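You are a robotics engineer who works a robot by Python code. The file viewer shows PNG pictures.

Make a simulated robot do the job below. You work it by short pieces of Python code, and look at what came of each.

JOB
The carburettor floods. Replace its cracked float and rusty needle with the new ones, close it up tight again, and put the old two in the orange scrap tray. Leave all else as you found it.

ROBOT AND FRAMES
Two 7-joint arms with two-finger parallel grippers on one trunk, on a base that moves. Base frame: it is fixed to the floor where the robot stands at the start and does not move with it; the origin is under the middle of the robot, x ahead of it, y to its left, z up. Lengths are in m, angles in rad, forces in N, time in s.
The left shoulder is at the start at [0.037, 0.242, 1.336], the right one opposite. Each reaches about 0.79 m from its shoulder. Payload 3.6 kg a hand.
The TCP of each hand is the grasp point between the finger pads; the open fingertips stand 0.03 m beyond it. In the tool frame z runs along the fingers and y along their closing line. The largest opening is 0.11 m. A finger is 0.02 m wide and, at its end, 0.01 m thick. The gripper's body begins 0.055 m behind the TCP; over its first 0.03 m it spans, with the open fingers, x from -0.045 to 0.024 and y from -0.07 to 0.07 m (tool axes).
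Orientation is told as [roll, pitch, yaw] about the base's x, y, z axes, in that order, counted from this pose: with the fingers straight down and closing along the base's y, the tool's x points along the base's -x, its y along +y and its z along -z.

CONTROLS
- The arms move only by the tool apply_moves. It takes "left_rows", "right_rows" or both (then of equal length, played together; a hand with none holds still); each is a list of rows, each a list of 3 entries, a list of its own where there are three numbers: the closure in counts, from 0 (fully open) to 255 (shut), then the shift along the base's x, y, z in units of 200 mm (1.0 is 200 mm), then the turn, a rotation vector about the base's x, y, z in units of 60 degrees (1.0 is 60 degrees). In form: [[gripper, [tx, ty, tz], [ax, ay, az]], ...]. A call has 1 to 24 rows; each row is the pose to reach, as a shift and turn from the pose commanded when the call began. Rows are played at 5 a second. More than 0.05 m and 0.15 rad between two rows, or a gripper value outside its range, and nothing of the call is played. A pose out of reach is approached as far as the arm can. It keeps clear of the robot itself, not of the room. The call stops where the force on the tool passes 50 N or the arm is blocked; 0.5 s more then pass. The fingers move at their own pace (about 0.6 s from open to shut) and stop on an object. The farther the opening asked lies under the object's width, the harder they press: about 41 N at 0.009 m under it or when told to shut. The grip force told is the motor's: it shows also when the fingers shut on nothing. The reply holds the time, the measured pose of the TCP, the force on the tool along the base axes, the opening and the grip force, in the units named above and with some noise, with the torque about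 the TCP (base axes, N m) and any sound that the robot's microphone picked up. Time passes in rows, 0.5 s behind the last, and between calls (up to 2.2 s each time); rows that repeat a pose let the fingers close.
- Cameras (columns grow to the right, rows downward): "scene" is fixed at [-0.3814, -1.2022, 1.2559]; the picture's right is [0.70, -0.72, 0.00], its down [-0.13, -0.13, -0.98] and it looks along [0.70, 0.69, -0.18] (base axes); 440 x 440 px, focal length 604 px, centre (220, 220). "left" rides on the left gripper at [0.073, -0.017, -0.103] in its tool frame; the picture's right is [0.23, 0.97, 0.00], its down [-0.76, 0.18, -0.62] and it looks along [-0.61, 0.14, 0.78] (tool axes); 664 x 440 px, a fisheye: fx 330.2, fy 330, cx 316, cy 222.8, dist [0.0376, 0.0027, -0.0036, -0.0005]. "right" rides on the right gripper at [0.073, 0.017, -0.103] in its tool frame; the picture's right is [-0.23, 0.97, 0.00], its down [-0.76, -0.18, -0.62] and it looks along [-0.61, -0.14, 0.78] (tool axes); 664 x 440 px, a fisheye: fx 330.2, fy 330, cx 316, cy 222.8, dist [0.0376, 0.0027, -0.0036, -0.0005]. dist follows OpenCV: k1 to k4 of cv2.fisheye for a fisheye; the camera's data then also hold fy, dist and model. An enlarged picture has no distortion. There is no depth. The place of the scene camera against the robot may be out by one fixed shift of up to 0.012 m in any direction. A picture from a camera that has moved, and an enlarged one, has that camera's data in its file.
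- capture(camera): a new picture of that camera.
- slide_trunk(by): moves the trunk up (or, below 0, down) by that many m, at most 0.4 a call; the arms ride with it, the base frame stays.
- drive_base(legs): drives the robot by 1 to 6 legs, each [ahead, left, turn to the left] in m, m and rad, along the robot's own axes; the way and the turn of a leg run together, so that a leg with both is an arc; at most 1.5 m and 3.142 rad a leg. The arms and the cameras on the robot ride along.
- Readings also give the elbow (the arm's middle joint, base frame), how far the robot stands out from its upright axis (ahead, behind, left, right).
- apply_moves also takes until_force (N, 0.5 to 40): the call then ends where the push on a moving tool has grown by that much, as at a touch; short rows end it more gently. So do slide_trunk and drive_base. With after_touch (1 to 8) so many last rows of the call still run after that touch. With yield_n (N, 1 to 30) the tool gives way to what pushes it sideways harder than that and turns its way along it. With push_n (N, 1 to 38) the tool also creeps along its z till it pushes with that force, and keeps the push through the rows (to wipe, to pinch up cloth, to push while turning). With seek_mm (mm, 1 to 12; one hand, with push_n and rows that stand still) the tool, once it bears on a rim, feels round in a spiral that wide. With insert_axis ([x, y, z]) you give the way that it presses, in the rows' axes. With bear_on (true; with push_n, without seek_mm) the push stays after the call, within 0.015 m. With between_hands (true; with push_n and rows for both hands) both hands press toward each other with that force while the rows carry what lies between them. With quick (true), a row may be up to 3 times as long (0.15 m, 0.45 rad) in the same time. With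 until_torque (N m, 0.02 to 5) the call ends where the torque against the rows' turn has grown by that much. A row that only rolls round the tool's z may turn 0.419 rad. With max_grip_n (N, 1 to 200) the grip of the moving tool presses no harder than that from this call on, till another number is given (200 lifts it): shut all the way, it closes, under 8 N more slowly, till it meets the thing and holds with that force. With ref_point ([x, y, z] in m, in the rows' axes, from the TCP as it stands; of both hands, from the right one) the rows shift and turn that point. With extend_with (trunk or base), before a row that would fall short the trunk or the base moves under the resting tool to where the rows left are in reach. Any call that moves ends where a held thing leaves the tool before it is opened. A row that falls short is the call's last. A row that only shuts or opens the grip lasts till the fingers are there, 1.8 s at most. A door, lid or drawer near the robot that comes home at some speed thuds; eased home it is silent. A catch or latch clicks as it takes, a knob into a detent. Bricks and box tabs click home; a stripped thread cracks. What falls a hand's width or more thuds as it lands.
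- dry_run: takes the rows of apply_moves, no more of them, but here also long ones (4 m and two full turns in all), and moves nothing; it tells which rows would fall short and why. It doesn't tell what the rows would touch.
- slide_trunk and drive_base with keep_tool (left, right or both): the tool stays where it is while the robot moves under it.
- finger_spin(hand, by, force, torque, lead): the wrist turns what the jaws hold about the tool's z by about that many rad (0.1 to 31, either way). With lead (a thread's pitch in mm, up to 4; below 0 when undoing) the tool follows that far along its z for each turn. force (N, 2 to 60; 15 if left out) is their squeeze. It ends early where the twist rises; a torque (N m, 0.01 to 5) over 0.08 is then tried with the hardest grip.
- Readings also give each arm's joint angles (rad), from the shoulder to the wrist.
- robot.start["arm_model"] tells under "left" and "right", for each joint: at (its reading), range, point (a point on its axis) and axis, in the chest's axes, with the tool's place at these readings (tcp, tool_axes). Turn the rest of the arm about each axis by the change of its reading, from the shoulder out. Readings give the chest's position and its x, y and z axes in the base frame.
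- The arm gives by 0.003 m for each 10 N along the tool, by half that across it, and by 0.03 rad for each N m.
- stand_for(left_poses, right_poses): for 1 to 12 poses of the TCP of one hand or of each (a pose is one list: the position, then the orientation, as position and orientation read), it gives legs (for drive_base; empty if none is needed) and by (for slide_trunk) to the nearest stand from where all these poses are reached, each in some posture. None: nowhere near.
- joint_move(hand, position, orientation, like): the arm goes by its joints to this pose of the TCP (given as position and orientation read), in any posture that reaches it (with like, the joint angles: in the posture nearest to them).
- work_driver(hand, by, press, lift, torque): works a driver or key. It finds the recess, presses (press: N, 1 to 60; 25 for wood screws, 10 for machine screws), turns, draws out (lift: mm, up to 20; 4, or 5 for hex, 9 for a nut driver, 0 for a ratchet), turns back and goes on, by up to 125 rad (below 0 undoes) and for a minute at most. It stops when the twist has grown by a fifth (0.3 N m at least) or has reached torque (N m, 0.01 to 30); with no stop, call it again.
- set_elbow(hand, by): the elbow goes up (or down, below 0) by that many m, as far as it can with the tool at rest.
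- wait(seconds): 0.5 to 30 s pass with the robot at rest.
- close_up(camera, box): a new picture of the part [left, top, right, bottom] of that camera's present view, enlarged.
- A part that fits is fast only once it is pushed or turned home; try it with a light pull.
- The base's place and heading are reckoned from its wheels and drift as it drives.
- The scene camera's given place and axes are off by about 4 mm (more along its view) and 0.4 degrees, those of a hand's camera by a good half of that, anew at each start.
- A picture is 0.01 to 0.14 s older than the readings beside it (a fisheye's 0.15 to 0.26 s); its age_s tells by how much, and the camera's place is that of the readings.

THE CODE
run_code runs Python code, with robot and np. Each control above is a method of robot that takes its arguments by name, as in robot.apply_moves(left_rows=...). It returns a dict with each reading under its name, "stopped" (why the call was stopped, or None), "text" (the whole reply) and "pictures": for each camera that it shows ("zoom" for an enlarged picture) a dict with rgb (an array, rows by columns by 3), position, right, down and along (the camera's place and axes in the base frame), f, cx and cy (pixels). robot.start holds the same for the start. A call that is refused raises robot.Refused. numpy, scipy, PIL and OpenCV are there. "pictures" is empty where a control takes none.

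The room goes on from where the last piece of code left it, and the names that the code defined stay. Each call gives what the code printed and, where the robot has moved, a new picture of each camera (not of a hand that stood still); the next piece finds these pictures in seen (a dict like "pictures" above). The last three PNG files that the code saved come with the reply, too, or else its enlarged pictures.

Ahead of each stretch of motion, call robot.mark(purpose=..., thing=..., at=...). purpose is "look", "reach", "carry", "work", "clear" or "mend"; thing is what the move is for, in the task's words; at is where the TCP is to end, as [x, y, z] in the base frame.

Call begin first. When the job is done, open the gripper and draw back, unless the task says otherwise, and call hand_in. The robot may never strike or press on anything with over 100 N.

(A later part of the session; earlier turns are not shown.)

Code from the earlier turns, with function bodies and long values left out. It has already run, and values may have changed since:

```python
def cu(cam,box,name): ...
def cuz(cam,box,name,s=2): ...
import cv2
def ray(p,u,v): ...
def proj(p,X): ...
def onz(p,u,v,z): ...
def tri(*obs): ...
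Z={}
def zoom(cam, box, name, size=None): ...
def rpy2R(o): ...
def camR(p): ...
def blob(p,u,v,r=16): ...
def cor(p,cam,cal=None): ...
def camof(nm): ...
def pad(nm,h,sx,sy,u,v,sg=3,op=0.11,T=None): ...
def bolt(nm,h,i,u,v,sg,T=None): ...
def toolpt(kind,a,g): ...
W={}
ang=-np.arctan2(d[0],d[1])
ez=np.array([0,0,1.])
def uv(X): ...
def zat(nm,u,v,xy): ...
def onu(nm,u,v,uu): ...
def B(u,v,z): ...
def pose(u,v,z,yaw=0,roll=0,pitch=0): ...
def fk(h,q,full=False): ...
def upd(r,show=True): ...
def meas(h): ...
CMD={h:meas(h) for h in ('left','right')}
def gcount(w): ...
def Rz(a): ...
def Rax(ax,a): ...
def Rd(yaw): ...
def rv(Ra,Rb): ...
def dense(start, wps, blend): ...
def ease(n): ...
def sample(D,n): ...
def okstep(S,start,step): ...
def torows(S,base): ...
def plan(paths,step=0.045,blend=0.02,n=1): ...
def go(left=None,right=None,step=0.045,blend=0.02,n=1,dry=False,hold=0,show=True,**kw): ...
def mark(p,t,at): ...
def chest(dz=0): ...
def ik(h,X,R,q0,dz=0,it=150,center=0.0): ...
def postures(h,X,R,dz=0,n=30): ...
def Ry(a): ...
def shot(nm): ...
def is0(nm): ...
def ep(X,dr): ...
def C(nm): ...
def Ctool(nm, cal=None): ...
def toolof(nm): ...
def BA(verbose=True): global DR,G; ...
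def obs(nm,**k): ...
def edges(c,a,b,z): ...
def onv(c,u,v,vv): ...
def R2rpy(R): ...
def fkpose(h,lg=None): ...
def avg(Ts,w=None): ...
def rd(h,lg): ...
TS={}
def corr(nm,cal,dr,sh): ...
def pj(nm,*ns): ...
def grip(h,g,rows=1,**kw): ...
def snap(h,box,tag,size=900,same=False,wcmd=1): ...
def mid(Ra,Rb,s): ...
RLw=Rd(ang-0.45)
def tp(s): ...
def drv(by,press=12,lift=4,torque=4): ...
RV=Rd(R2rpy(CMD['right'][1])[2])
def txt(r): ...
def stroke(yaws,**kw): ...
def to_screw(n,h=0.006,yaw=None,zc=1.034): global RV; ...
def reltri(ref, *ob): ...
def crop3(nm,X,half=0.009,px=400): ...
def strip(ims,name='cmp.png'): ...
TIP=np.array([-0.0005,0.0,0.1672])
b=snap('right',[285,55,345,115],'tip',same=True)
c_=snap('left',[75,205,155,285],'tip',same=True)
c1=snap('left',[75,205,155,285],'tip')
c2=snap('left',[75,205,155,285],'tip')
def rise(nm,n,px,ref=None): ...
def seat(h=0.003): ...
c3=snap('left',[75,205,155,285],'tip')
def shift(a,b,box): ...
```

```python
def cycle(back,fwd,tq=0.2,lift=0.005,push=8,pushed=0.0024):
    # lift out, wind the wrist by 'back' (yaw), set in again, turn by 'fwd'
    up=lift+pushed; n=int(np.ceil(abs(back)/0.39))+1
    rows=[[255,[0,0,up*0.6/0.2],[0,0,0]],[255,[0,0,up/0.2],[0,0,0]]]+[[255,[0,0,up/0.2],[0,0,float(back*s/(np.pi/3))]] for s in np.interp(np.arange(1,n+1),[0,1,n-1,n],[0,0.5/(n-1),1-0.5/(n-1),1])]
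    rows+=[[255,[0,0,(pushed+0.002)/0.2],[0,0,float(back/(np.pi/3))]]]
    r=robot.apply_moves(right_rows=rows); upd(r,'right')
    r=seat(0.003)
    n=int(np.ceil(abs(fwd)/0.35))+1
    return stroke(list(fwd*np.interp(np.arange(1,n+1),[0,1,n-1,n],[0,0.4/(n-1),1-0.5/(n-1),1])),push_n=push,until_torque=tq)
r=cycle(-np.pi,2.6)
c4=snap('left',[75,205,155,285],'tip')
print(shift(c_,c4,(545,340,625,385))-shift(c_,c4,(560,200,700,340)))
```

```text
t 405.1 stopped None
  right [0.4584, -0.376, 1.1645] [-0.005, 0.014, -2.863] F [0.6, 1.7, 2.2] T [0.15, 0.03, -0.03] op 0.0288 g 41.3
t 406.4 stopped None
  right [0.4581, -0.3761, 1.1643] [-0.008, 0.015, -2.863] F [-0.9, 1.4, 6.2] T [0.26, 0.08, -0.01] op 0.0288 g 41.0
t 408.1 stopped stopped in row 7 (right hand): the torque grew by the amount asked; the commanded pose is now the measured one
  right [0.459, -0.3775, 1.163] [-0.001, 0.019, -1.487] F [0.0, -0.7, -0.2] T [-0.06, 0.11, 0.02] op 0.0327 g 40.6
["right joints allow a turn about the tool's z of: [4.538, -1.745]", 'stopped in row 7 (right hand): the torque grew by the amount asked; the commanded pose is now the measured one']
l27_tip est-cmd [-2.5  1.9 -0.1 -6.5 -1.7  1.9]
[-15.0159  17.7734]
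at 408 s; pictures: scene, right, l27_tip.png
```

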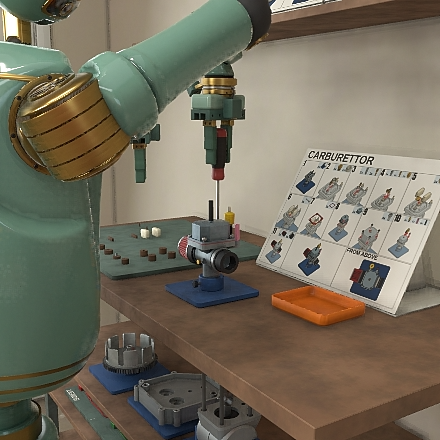

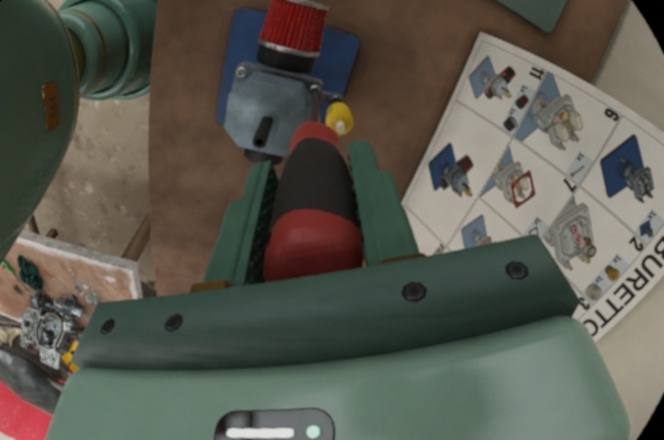

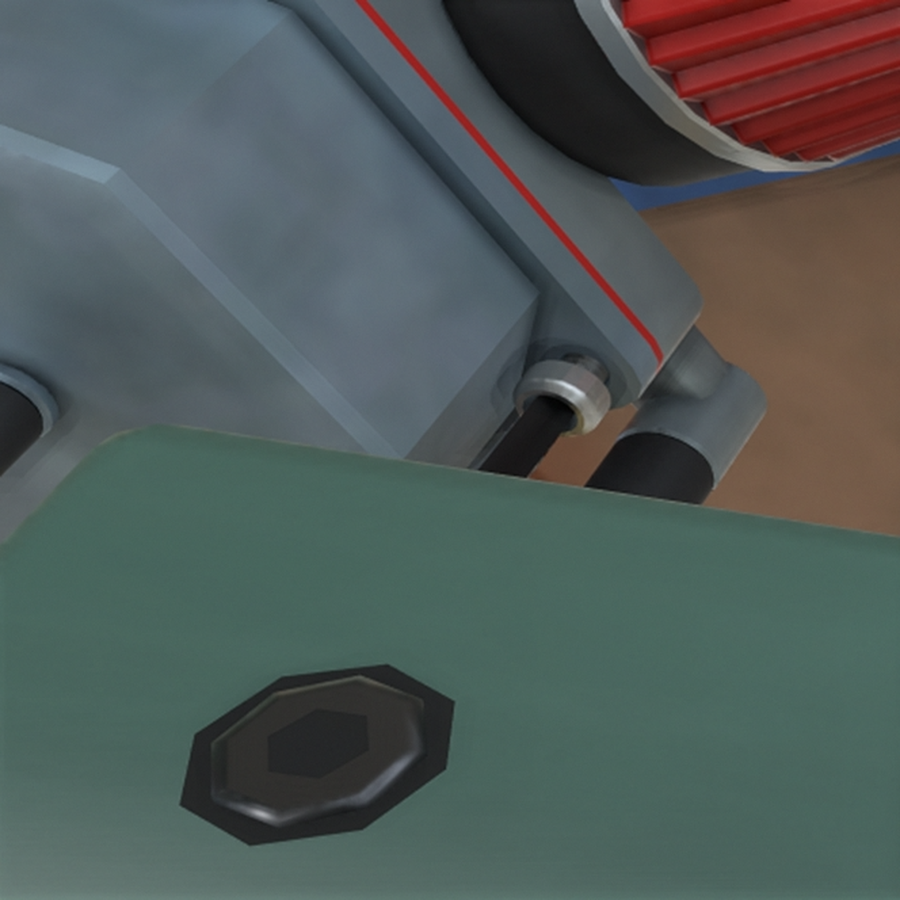

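```python
r=to_screw('scrFL',yaw=-1.3,h=0.005)
a=snap('scene',[165,205,225,265],'u'); print(proj(C(a),W['scrFL']),proj(C(a),W['scrFL']+[0,0,0.0206]))
b=snap('right',[285,55,345,115],'tip',same=True); print(proj(C(b),W['scrFL']),proj(C(b),W['scrFL']+[0,0,0.0206]),proj(Ctool(b),TIP-[0,0,0.0156]))
c_=snap('left',[45,165,155,275],'tip',same=True); print(proj(C(c_),W['scrFL']),proj(C(c_),W['scrFL']+[0,0,0.0206]))
```

```text
rows 14 t 411.1 stopped None
["right joints allow a turn about the tool's z of: [4.538, -1.745]"]
  right [0.3982, -0.3588, 1.1688] [0.006, 0.001, -1.288] F [0.5, -0.3, -1.7] T [0.0, 0.05, -0.01] op 0.0327 g 40.4 err mm [ 0.2  0.4 -0.2]
s28_u
[382.5791 445.7196] [380.7799 290.3391]
r28_tip est-cmd [-0.1  1.  -0.8  1.8 -4.9 12.4]
[443.8089 522.8562] [443.7076 604.9573] [452.4244 586.3618]
l28_tip est-cmd [-2.3  2.1 -0.2 -6.7 -1.7  1.8]
[386.478  260.7308] [287.8546 341.904 ]
at 411 s; pictures: scene, right, s28_u.png, r28_tip.png, l28_tip.png
```

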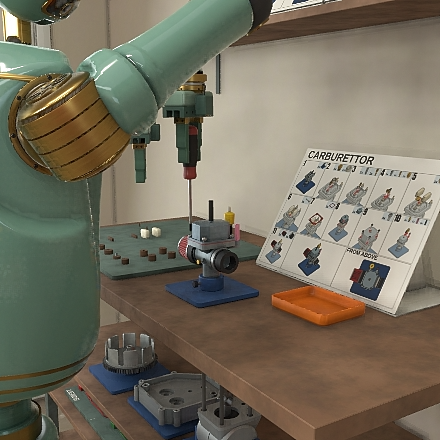

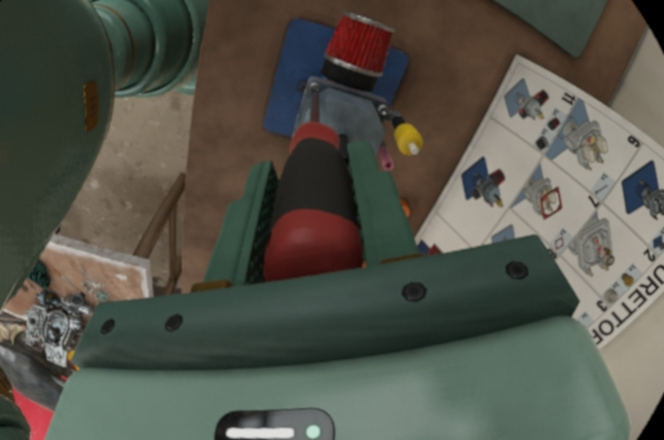

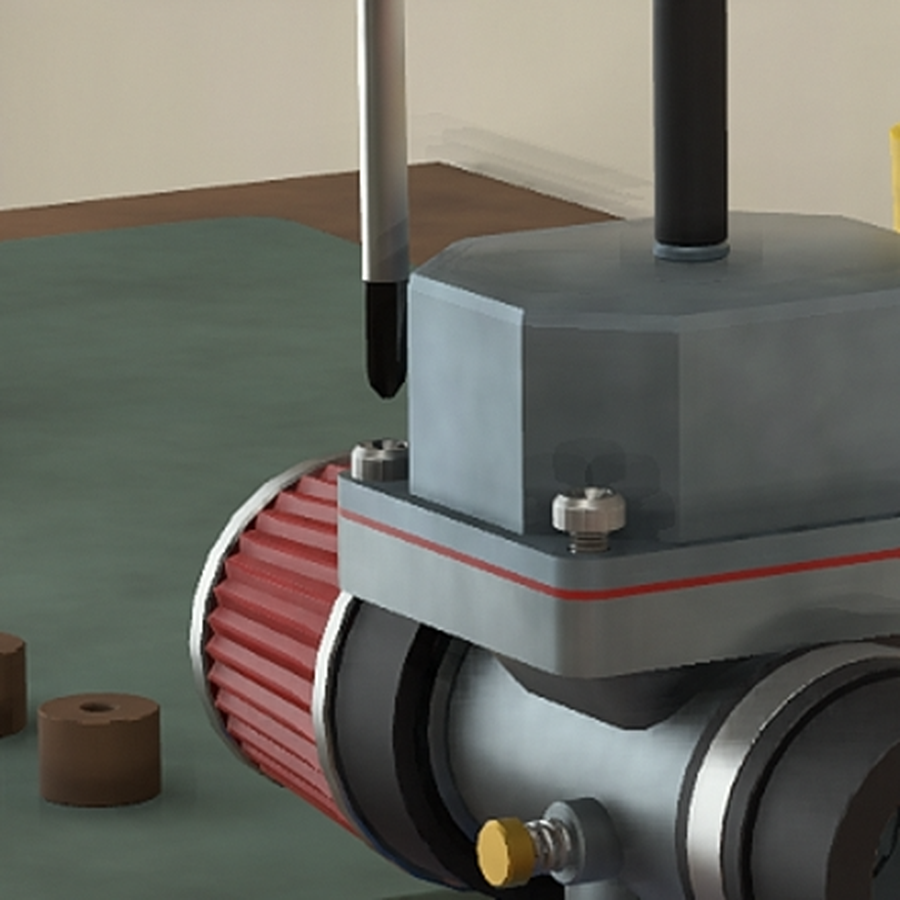

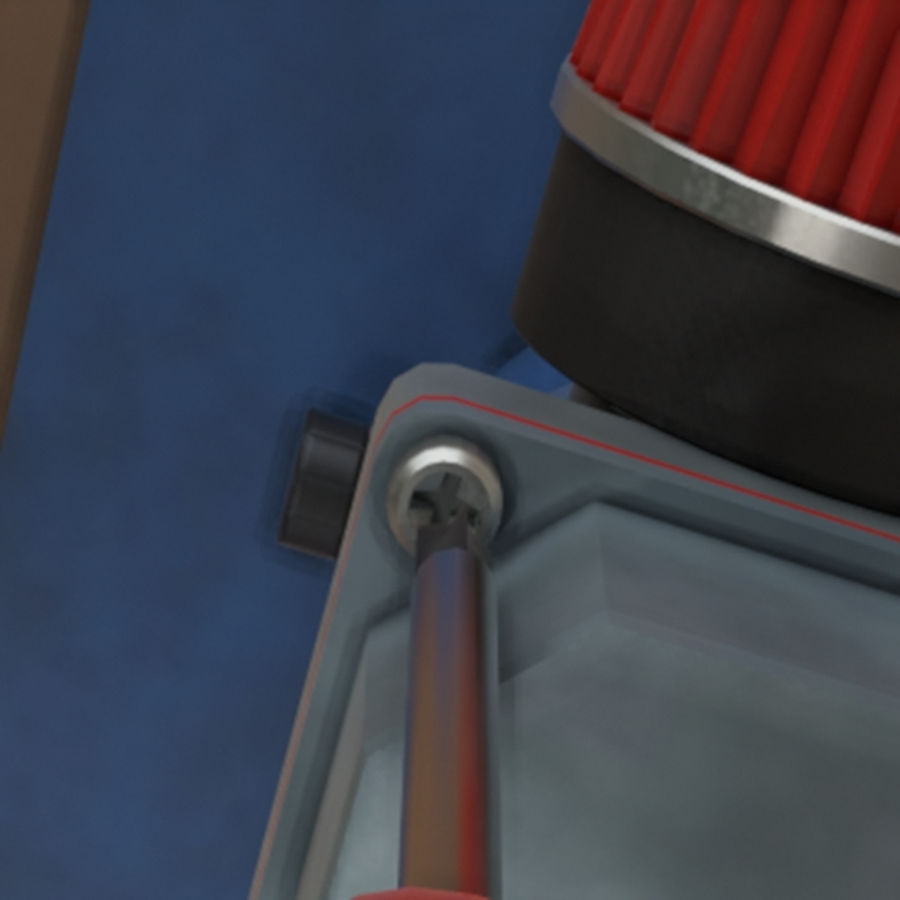

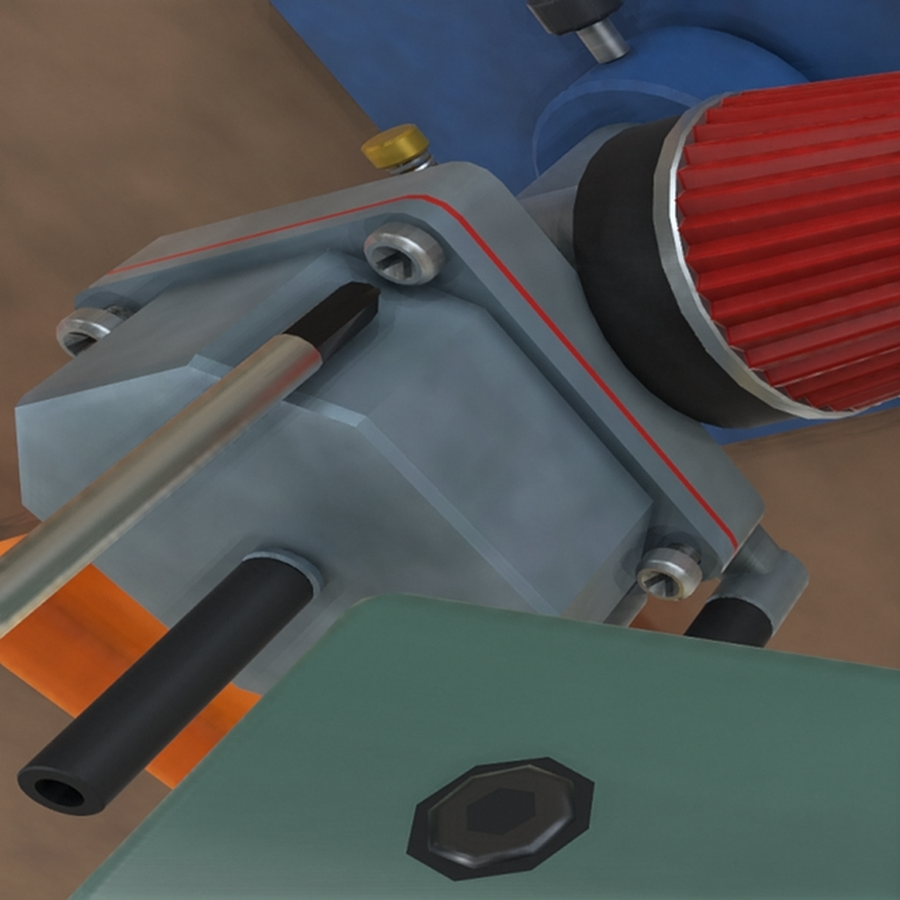

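```python
Xb,e=reltri(W['scrFL'],(a,(383,446),(386,279)),(b,(444,501),(450,587)),(c_,(394,262),(301,355))); print(uv(Xb-W['scrFL']),e)
obs(b,scrFL=(444,501))
off=(W['scrFL']+[0,0,0.0156-0.0005]-Xb)
X=CMD['right'][0]+off
mark('mend','screwdriver',X)
r=go(right=[(X,RV)],step=0.004,hold=1)
r=seat(0.001)
r=stroke([-0.12*i for i in range(1,19)],push_n=10,until_torque=0.25)
b=snap('right',[215,60,415,290],'grip')
```

```text
[0.0009 0.0005 0.0219] [0.0001, 0.0005, 0.0005]
rows 3 t 411.8 stopped None
["right joints allow a turn about the tool's z of: [4.538, -1.745]"]
  right [0.3972, -0.3589, 1.1617] [0.006, -0.001, -1.288] F [0.1, 0.5, -0.8] T [-0.03, 0.0, 0.01] op 0.0327 g 41.2 err mm [ 0.2  0.5 -0.5]
t 413.1 stopped None
  right [0.3963, -0.359, 1.1605] [0.012, -0.004, -1.288] F [1.2, -0.2, 5.8] T [-0.08, -0.02, -0.01] op 0.0327 g 40.9
t 415.0 stopped stopped in row 5 (right hand): the torque grew by the amount asked; the commanded pose is now the measured one
  right [0.3978, -0.3598, 1.1605] [0.002, -0.003, -1.743] F [-1.0, -0.3, -1.1] T [-0.04, 0.07, -0.01] op 0.0327 g 40.5
["right joints allow a turn about the tool's z of: [4.189, -2.269]", 'stopped in row 5 (right hand): the torque grew by the amount asked; the commanded pose is now the measured one']
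r29_grip est-cmd [ 0.5  0.1 -0.3  0.4 -1.4 -0.2]
at 415 s; pictures: scene, right, r29_grip.png
```

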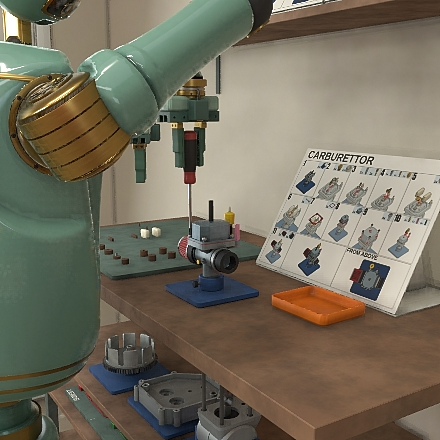

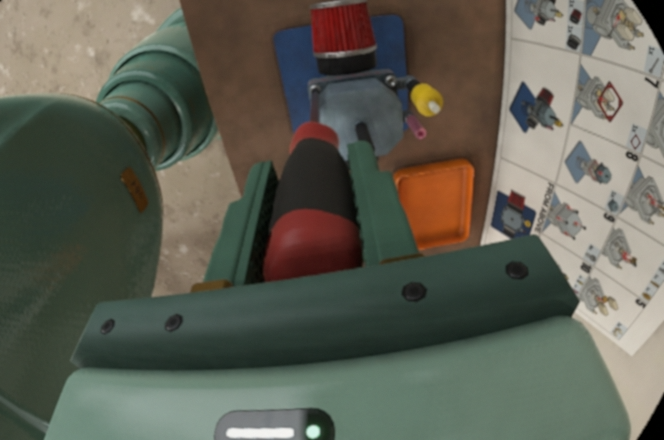

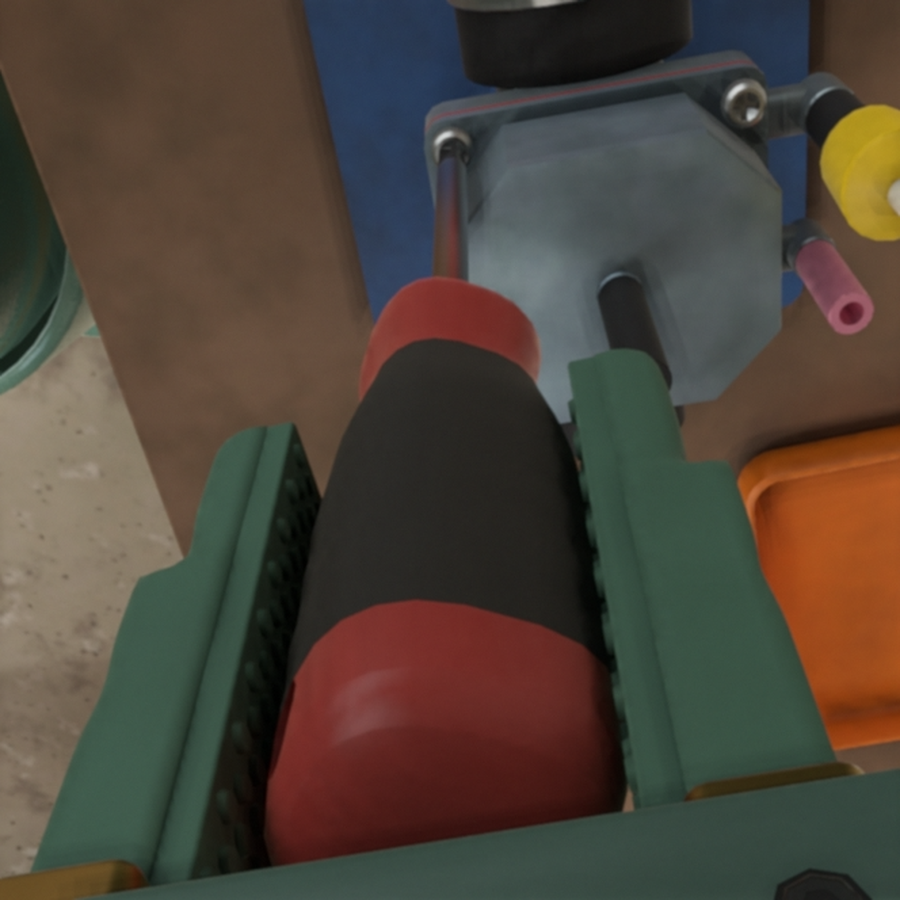

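```python
mark('work','front left bowl screw',CMD['right'][0])
r=seat(0.002)
r=stroke([0.05,0.12,0.2,0.3,0.45,0.65,0.9,1.2,1.5,1.75,1.9,1.95],push_n=14,until_torque=1.0)
a1=snap('scene',[165,205,225,265],'u')
b=snap('right',[215,60,415,290],'grip',same=True)
strip([crop3(k,W['scrFL']) for k in (a,a1)])
```

```text
t 416.1 stopped None
  right [0.3974, -0.3597, 1.1599] [0.007, 0.002, -1.746] F [-0.4, 0.2, 7.6] T [-0.01, 0.06, 0.01] op 0.0327 g 40.7
t 419.0 stopped None
  right [0.3978, -0.3623, 1.1608] [0.003, -0.003, 0.199] F [-1.1, -2.0, 14.7] T [-0.35, 0.05, -0.03] op 0.0327 g 40.0
["right joints allow a turn about the tool's z of: [5.76, -0.349]"]
s30_u
r30_grip est-cmd [ 0.   0.1 -0.2 -0.2  0.4 -0.2]
at 419 s; pictures: scene, right, s30_u.png, r30_grip.png, cmp.png
```

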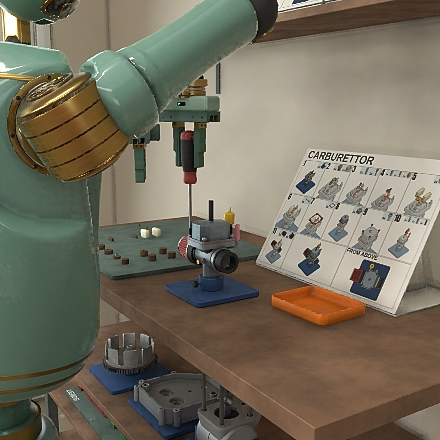

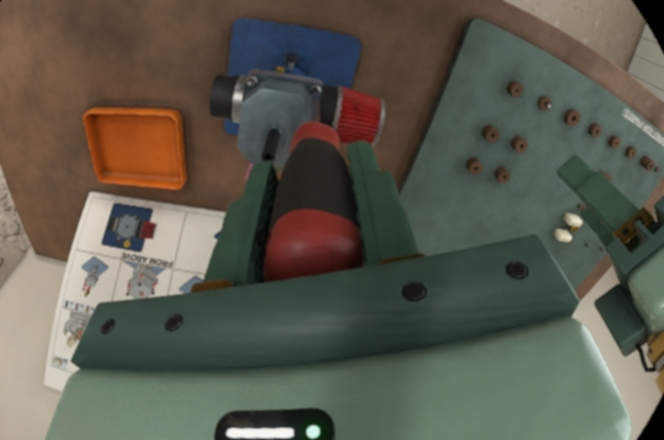

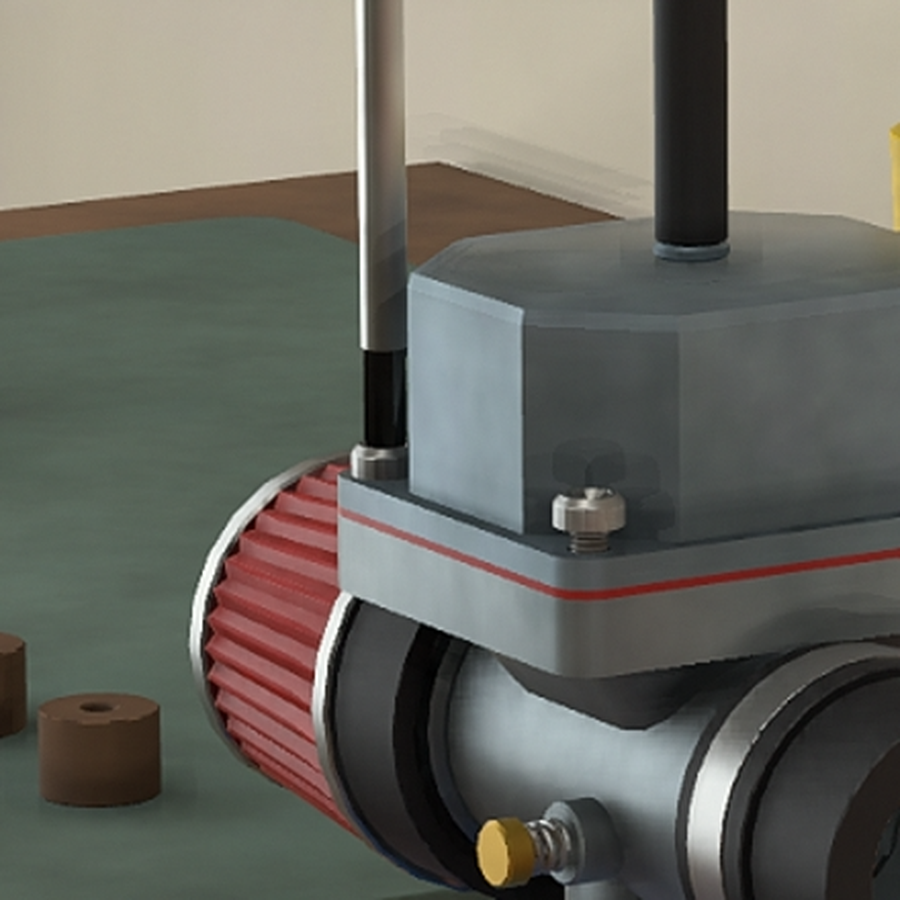

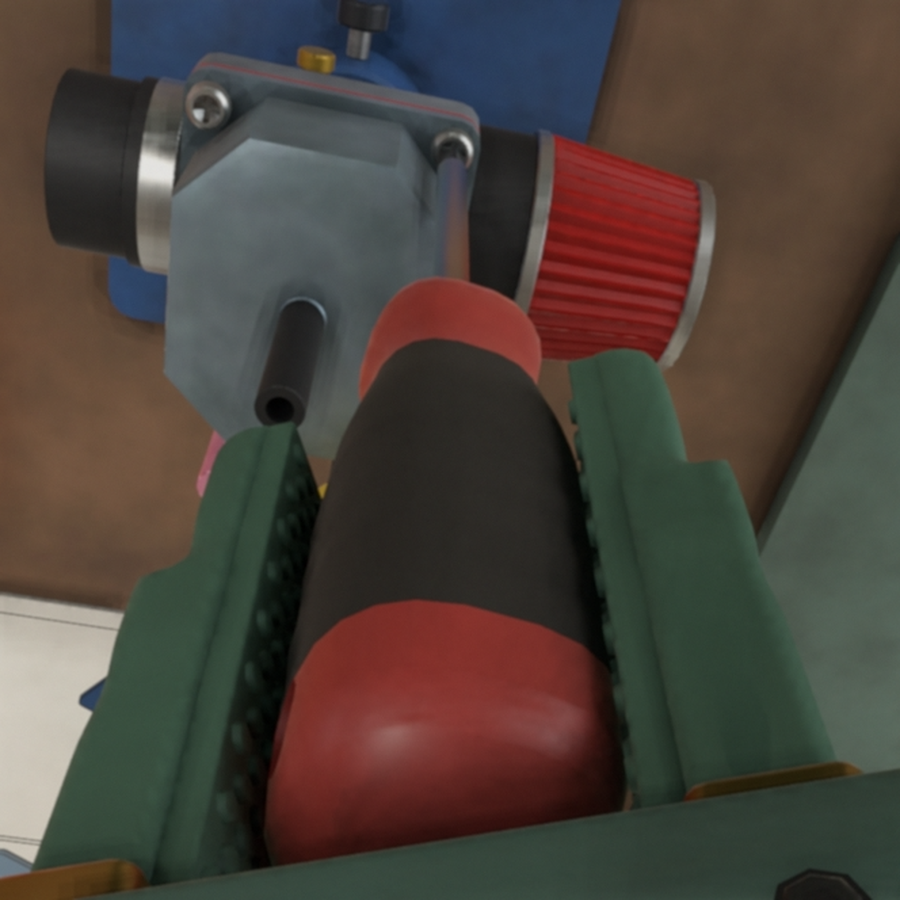

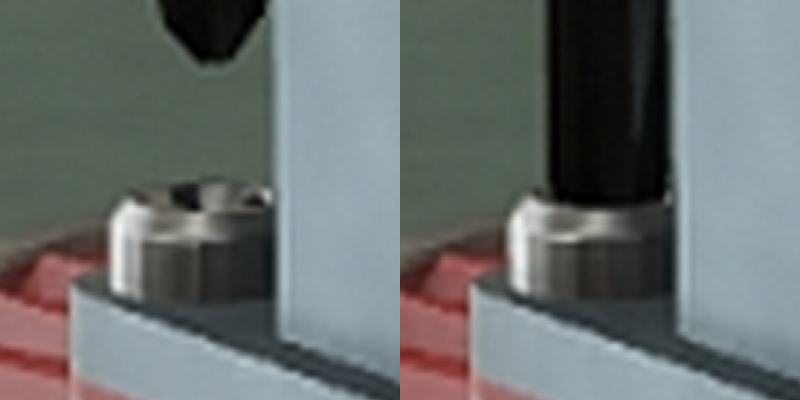

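```python
r=robot.apply_moves(right_rows=[[255,[0,0,0.006/0.2],[0,0,0]],[255,[0,0,0.0115/0.2],[0,0,0]]]); upd(r,'right')
r=drv(-23,press=10,torque=0.45)
a2=snap('scene',[165,205,225,265],'u')
strip([crop3(k,W['scrFL']) for k in (a,a1,a2)]+[crop3(a2,W['scrFR'])])
print(shift(a,a2,(352,455,385,478))/7.55)
```

```text
t 419.8 stopped None
  right [0.3986, -0.3589, 1.1648] [0.012, -0.001, 0.201] F [0.0, -0.2, -1.3] T [-0.01, 0.06, -0.02] op 0.0327 g 41.0
t 480.6 stopped None
  right [0.3985, -0.3629, 1.1673] [0.009, 0.008, -0.365] F [-0.2, 1.4, -1.1] T [0.0, -0.01, 0.0] op 0.0327 g 40.6
['turned: -14.451']
[2.229, -0.052, -1.754, 1.457, -1.525, 1.73, -2.126]
s31_u
[ 0.0447 -1.8875]
at 481 s; pictures: scene, right, s31_u.png, cmp.png
```

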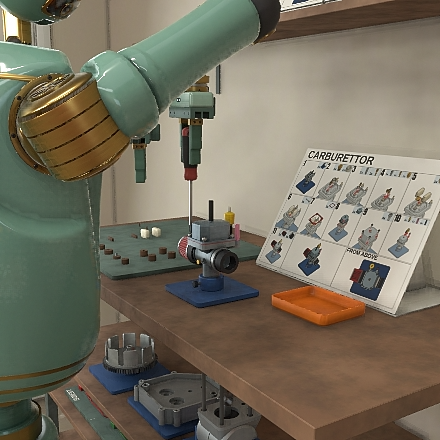

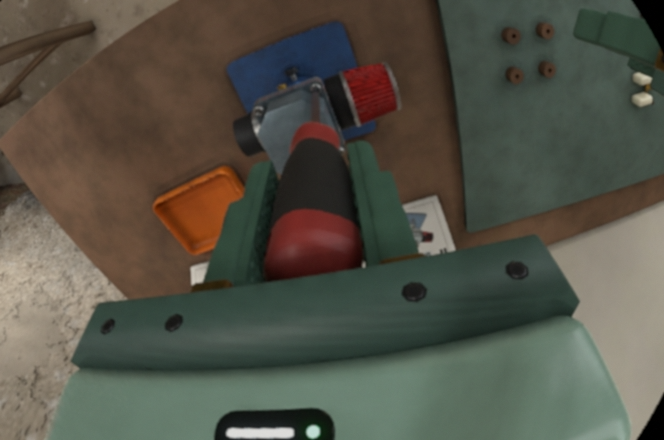

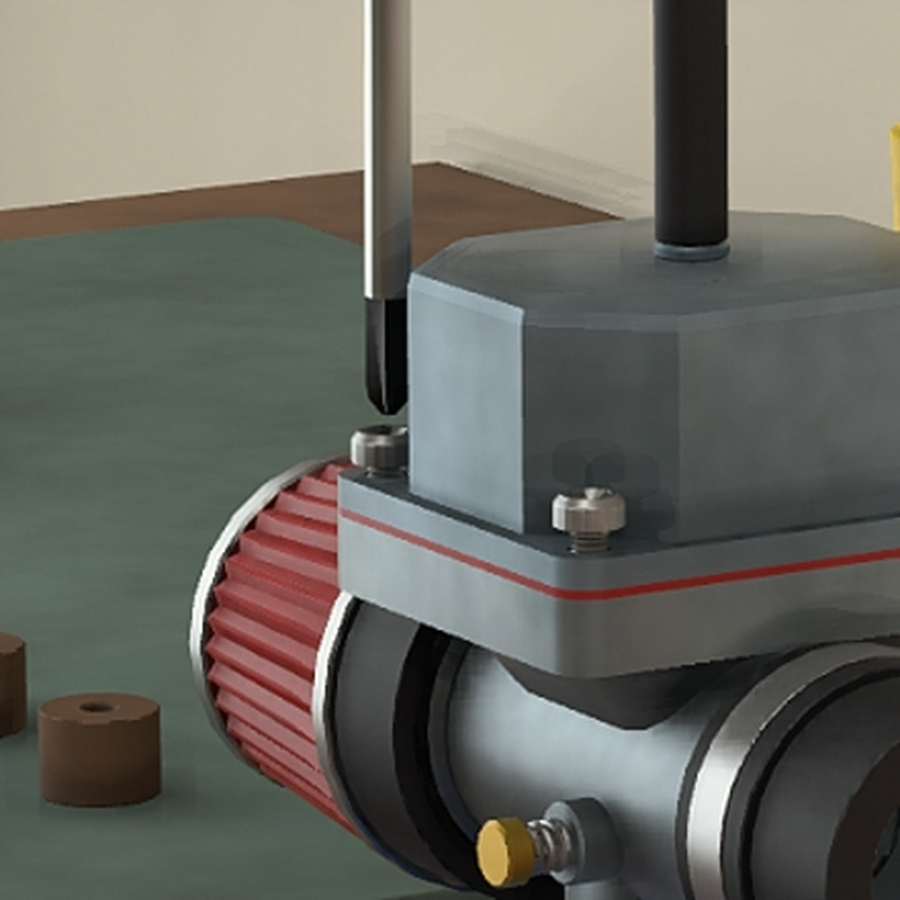

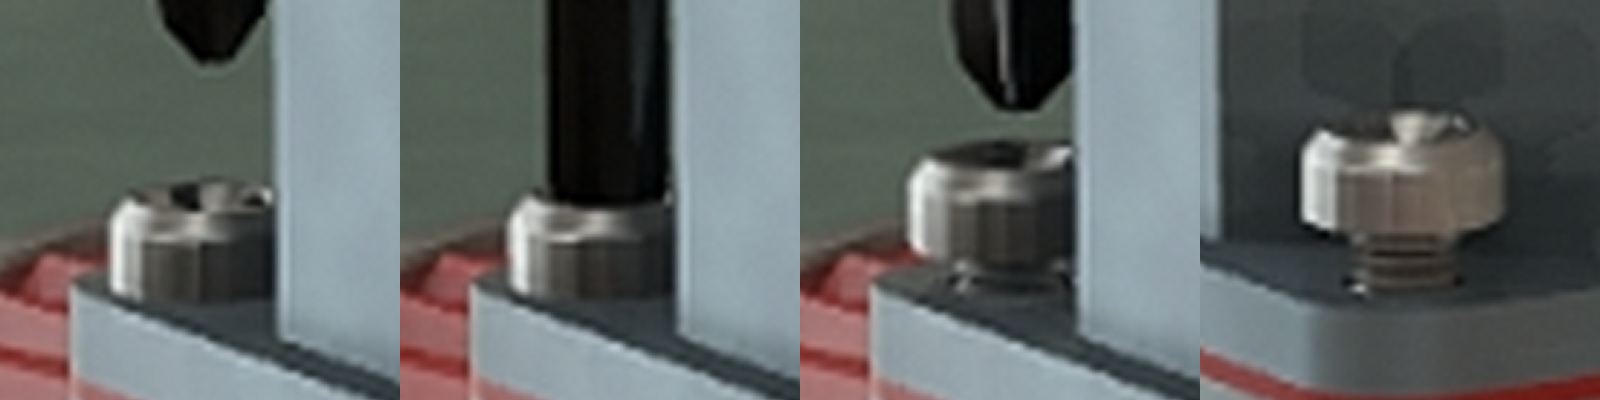

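```python
r=drv(-13,press=10,torque=0.3)
a3=snap('scene',[165,205,225,265],'u')
strip([crop3(k,W['scrFL']) for k in (a,a2,a3)]+[crop3(a3,W['scrFR'])])
print(shift(a,a3,(352,455,385,478))/7.55)
```

```text
t 525.5 stopped None
  right [0.3984, -0.3607, 1.1661] [-0.01, 0.003, 2.629] F [-1.4, 0.6, -2.3] T [-0.01, -0.04, -0.02] op 0.0327 g 40.9
['turned: -12.968']
[2.257, -0.063, -1.785, 1.464, -1.489, 1.688, 1.178]
s32_u
[-0.2346 -3.0681]
at 525 s; pictures: scene, right, s32_u.png, cmp.png
```

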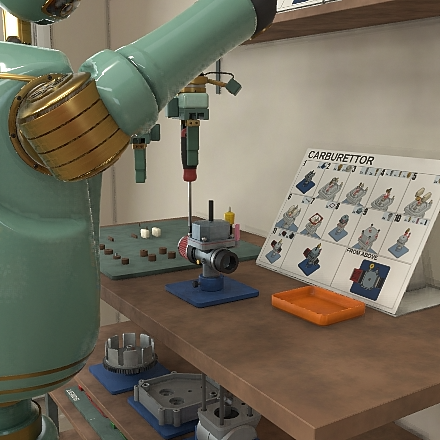

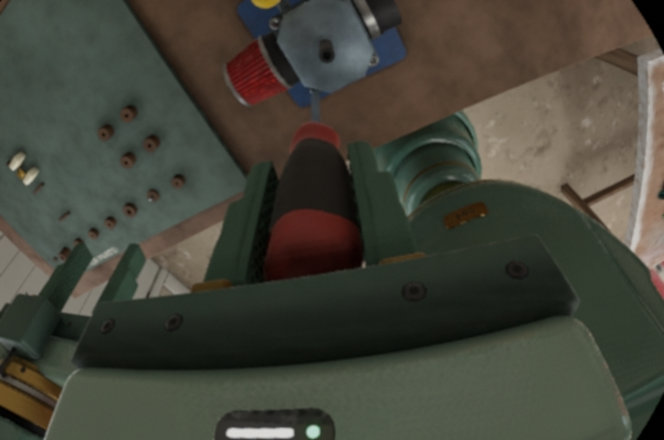

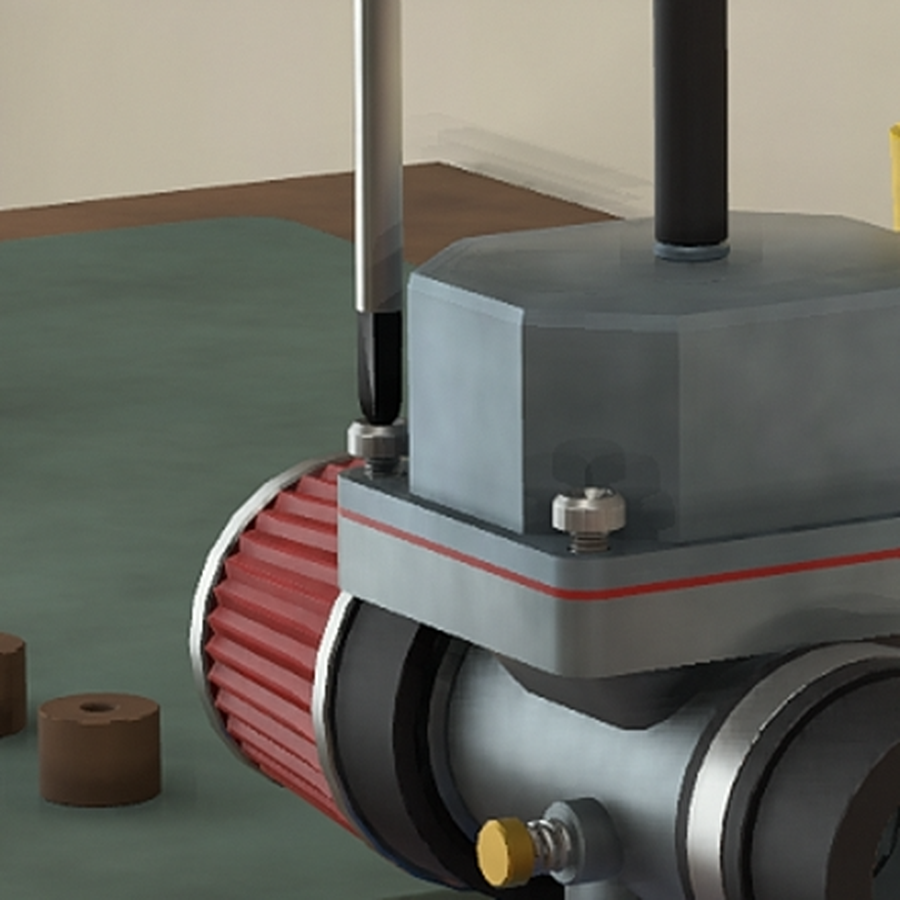

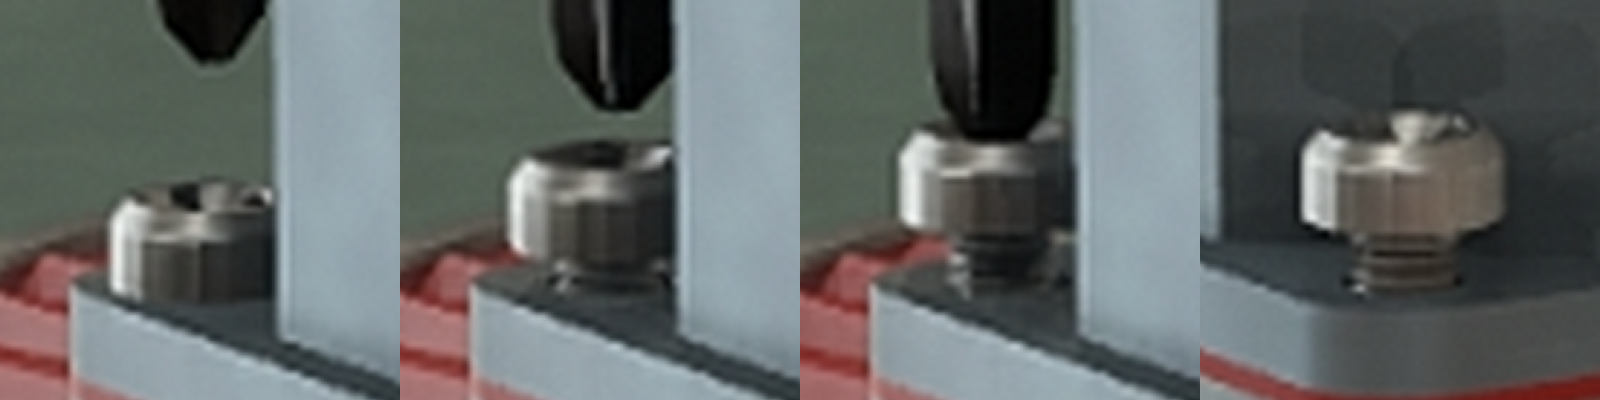

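```python
s=BA()
for n in ('scrFL','scrFR','scrBL','scrBR','hose','pink','ytop','sh_a','sh_c','needle','pinholder'): print(n,uv(W[n]))
CC=(W['scrFL']+W['scrFR']+W['scrBL']+W['scrBR'])/4
d_=(W['scrBL']-W['scrFL']+W['scrBR']-W['scrFR']); d2=(W['scrFL']-W['scrFR']+W['scrBL']-W['scrBR'])
cyaw=(np.arctan2(d_[1],d_[0])+np.arctan2(-d2[0],d2[1]))/2; print(np.degrees(cyaw-ang),uv(CC))
cu_=np.array([np.cos(cyaw),np.sin(cyaw),0]); cv_=np.array([-np.sin(cyaw),np.cos(cyaw),0])
def K(a,b,z): return np.r_[CC[:2],0]+a*cu_+b*cv_+z*ez
def kv(X): d=X-np.r_[CC[:2],0]; return np.array([d@cu_,d@cv_,X[2]])
for nm,q1,q2 in (('A',(298,419),(358,366)),('B',(577,306),(268,340))):
    print(nm,kv(tri((C('r10_tip'),*q1),(C('s10_tip'),*q2))[0]))
for q in ((174,183),(265,70),(462,86),(546,213),(521,486),(438,558),(277,545),(191,454)): print(kv(onz(C('r16_tip'),*q,1.0222)))
b=snap('left',[520,45,640,195],'bars')
```

```text
rms 0.46 [(('scrFR', 'l10_tip'), np.float64(2.3))]
{'scene': array([-0.0003,  0.0114, -0.0058, -0.0029,  0.0004,  0.0029]), 'left': array([ 0.0011, -0.0028,  0.0025,  0.0004,  0.0005, -0.0015]), 'right': array([ 0.0014, -0.0011,  0.0004, -0.0014, -0.0012, -0.0007])} [ 0.0098  0.0007  0.0299  0.0458  0.0251  0.0232 -0.0639] [-0.0006 -0.0033 -0.0054]
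{'l': array([-0. ,  0. ,  0.3, -0.7, -0. ,  0.5]), 'l1': array([ 0.5, -0.4, -0.3, -0.3, -0.2,  0. ]), 'r': array([ 0.1,  0. ,  0.1,  0.1, -0.2, -0.1]), 'r2': array([-0.2, -0.4,  0. , -0.9,  1.2,  2.2]), 'l4': array([ 0.1, -0.1, -0. , -0.1, -0.1, -0. ]), 'r4': array([ 0.4, -0. ,  0.2,  0.1, -0.6, -0.5]), 'l10': array([ 0. ,  0.1, -0.2,  0.4, -0.1,  0.1]), 'l6': array([ 0.3,  0.4, -0. ,  0.1, -0.1, -0.1]), 'l9': array([-0.4, -0. ,  0. ,  0. ,  0.7, -0. ]), 'r10': array([-0.1, -0. ,  0.1,  0. ,  0.1,  0.2]), 'r16': array([-0.2,  0.2,  0.1,  0.3,  0. ,  0.1]), 'r19': array([-0.4,  0.4,  0.1,  0.3,  0.4, -0. ]), 'r23': array([-0.3,  0.3, -0.1,  0.3,  0.1, -0.1]), 'r28': array([ 0.3, -1.1,  0.1, -0.6, -0.3,  0.1])}
scrFL [ 0.4797 -0.2412  0.9964]
scrFR [ 0.4815 -0.2934  0.9964]
scrBL [ 0.5419 -0.2393  0.9963]
scrBR [ 0.5438 -0.2915  0.9964]
hose [ 0.5118 -0.2663  1.0646]
pink [ 0.5622 -0.2809  1.0153]
ytop [ 0.5642 -0.2491  1.0453]
sh_a [ 0.4995 -0.0084  0.9034]
sh_c [0.5498 0.0413 0.9034]
needle [0.435  0.0519 0.9038]
pinholder [ 0.4348 -0.0031  0.9015]
1.8880732678162484 [ 0.5117 -0.2664  0.9964]
A [-0.0333 -0.0142  1.0218]
B [-0.0335  0.0142  1.0213]
[0.0197 0.0284 1.0222]
[0.0346 0.0141 1.0222]
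[ 0.035  -0.0147  1.0222]
[ 0.0203 -0.0286  1.0222]
[-0.0198 -0.0282  1.0222]
[-0.0332 -0.0145  1.0222]
[-0.0332  0.0142  1.0222]
[-0.0191  0.0285  1.0222]
l33_bars est-cmd [-2.5  2.2  0.3 -6.8 -2.   1.1]
at 525 s; pictures: l33_bars.png
```

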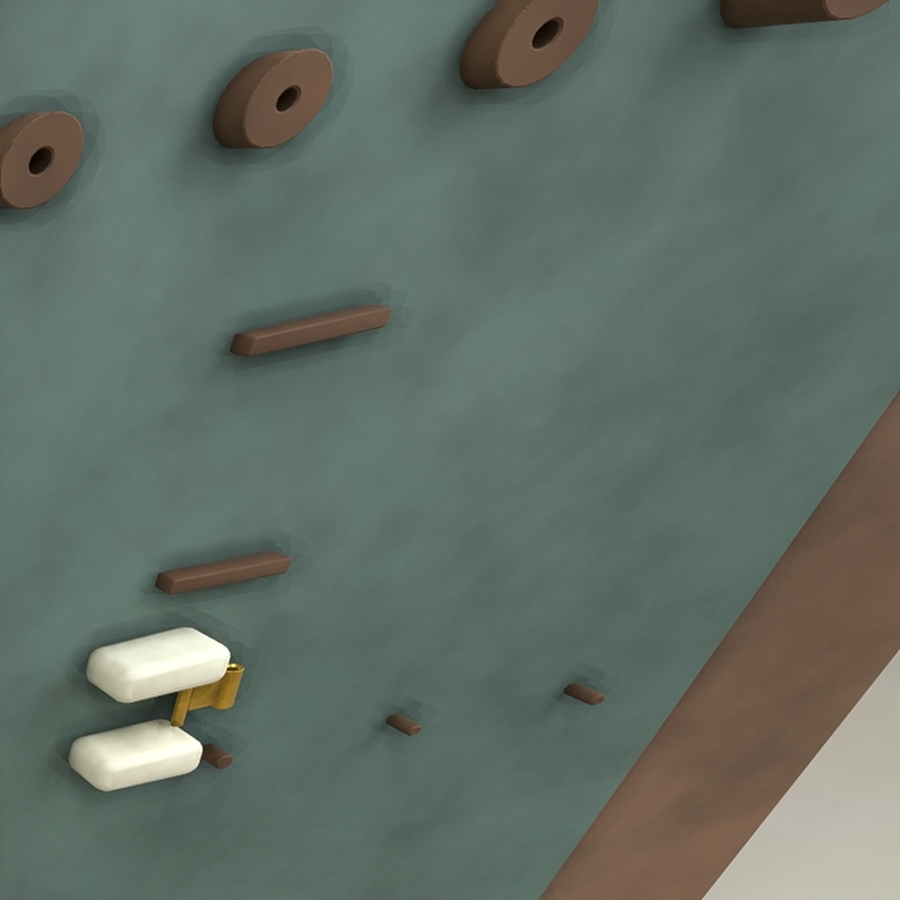

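```python
for n,q1,q2 in (('b1r',(249,345),(418,329)),('b1l',(388,316),(377,307)),('b2r',(172,582),(651,304)),('b2l',(286,562),(607,282))):
    X,e=tri((C(b),*q1),(C('s_mat'),*q2)); print(n,uv(X),e)
print(uv(onz(C(b),176,663,0.913)),uv(onz(C(b),152,758,0.913)))
```

```text
b1r [0.491  0.2283 0.8974] [0.0003, 0.0003]
b1l [0.4918 0.2627 0.897 ] [0.0004, 0.0004]
b2r [0.5586 0.229  0.8964] [0.0008, 0.0008]
b2l [0.5591 0.2616 0.8967] [0.0006, 0.0006]
[0.5774 0.2258 0.913 ] [0.6128 0.2286 0.913 ]
at 525 s; pictures: none, as the robot has not moved
```

```python
RC=Rd(cyaw)
XBG=K(0,0,1.033)
RP=Rd(ang+np.pi-0.25); XP=B(0.47,-0.53,1.215)
x0=CMD['right'][0]
wr=[(x0+[0,0,0.012],CMD['right'][1]),(x0+[0,0,0.045],CMD['right'][1]),(XP,RP)]
wl=[(CMD['left'][0]+[0,0,0.02],RLw,gcount(0.06)),(K(0,0.06,1.13),RC,gcount(0.078)),(K(0,0,1.125),RC),(K(0,0,1.10),RC)]
S=plan({'left':wl,'right':wr},blend=0.015)
print([round(float(np.linalg.norm((a_[0]-b_[0])[:2])),2) for a_,b_ in zip(S['left'],S['right'])])
r=go(left=wl,right=wr,blend=0.015,dry=True)
```

```text
[0.21, 0.2, 0.2, 0.2, 0.21, 0.22, 0.23, 0.23, 0.24, 0.26, 0.27]
11 rows: every row is in reach
at 525 s; pictures: scene
```

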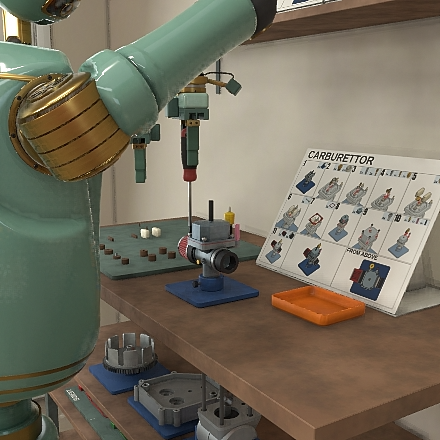

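```python
mark('reach','float bowl',XBG)
r=go(left=wl,right=wr,blend=0.015,step=0.035)
r=go(left=[(XBG,RC)],step=0.02,hold=2)
b=snap('left',[170,60,470,300],'bowl'); pj(b,'scrFL','scrFR','hose')
a=snap('scene',[165,175,255,265],'bowl',same=True)
```

```text
rows 13 t 528.5 stopped None
["left joints allow a turn about the tool's z of: [5.585, -1.745]", "right joints allow a turn about the tool's z of: [2.094, -3.665]"]
  left [0.422, -0.391, 1.1] [-0.005, -0.011, -0.23] F [-0.8, -0.1, 0.0] T [0.03, 0.0, 0.06] op 0.0785 g 0.1 err mm [-0.6  1.7  0. ]
  right [0.3139, -0.6354, 1.2152] [-0.001, -0.004, 2.62] F [-0.8, -0.2, -1.4] T [0.0, 0.0, -0.02] op 0.0327 g 40.7 err mm [1.5 0.4 0.2]
rows 8 t 530.2 stopped None
["left joints allow a turn about the tool's z of: [5.585, -1.745]"]
  left [0.4211, -0.3919, 1.0329] [-0.004, -0.008, -0.232] F [0.3, -0.7, -0.6] T [-0.01, -0.01, 0.0] op 0.0785 g 0.1 err mm [-1.5  0.8 -0.1]
l34_bowl est-cmd [-1.8  1.7  0.1 -5.  -7.4  4.8]
   scrFL [622.9 316.9]
   scrFR [301.8 239.2]
   hose [411.4 739.4]
s34_bowl
at 530 s; pictures: scene, right, left, l34_bowl.png, s34_bowl.png
```

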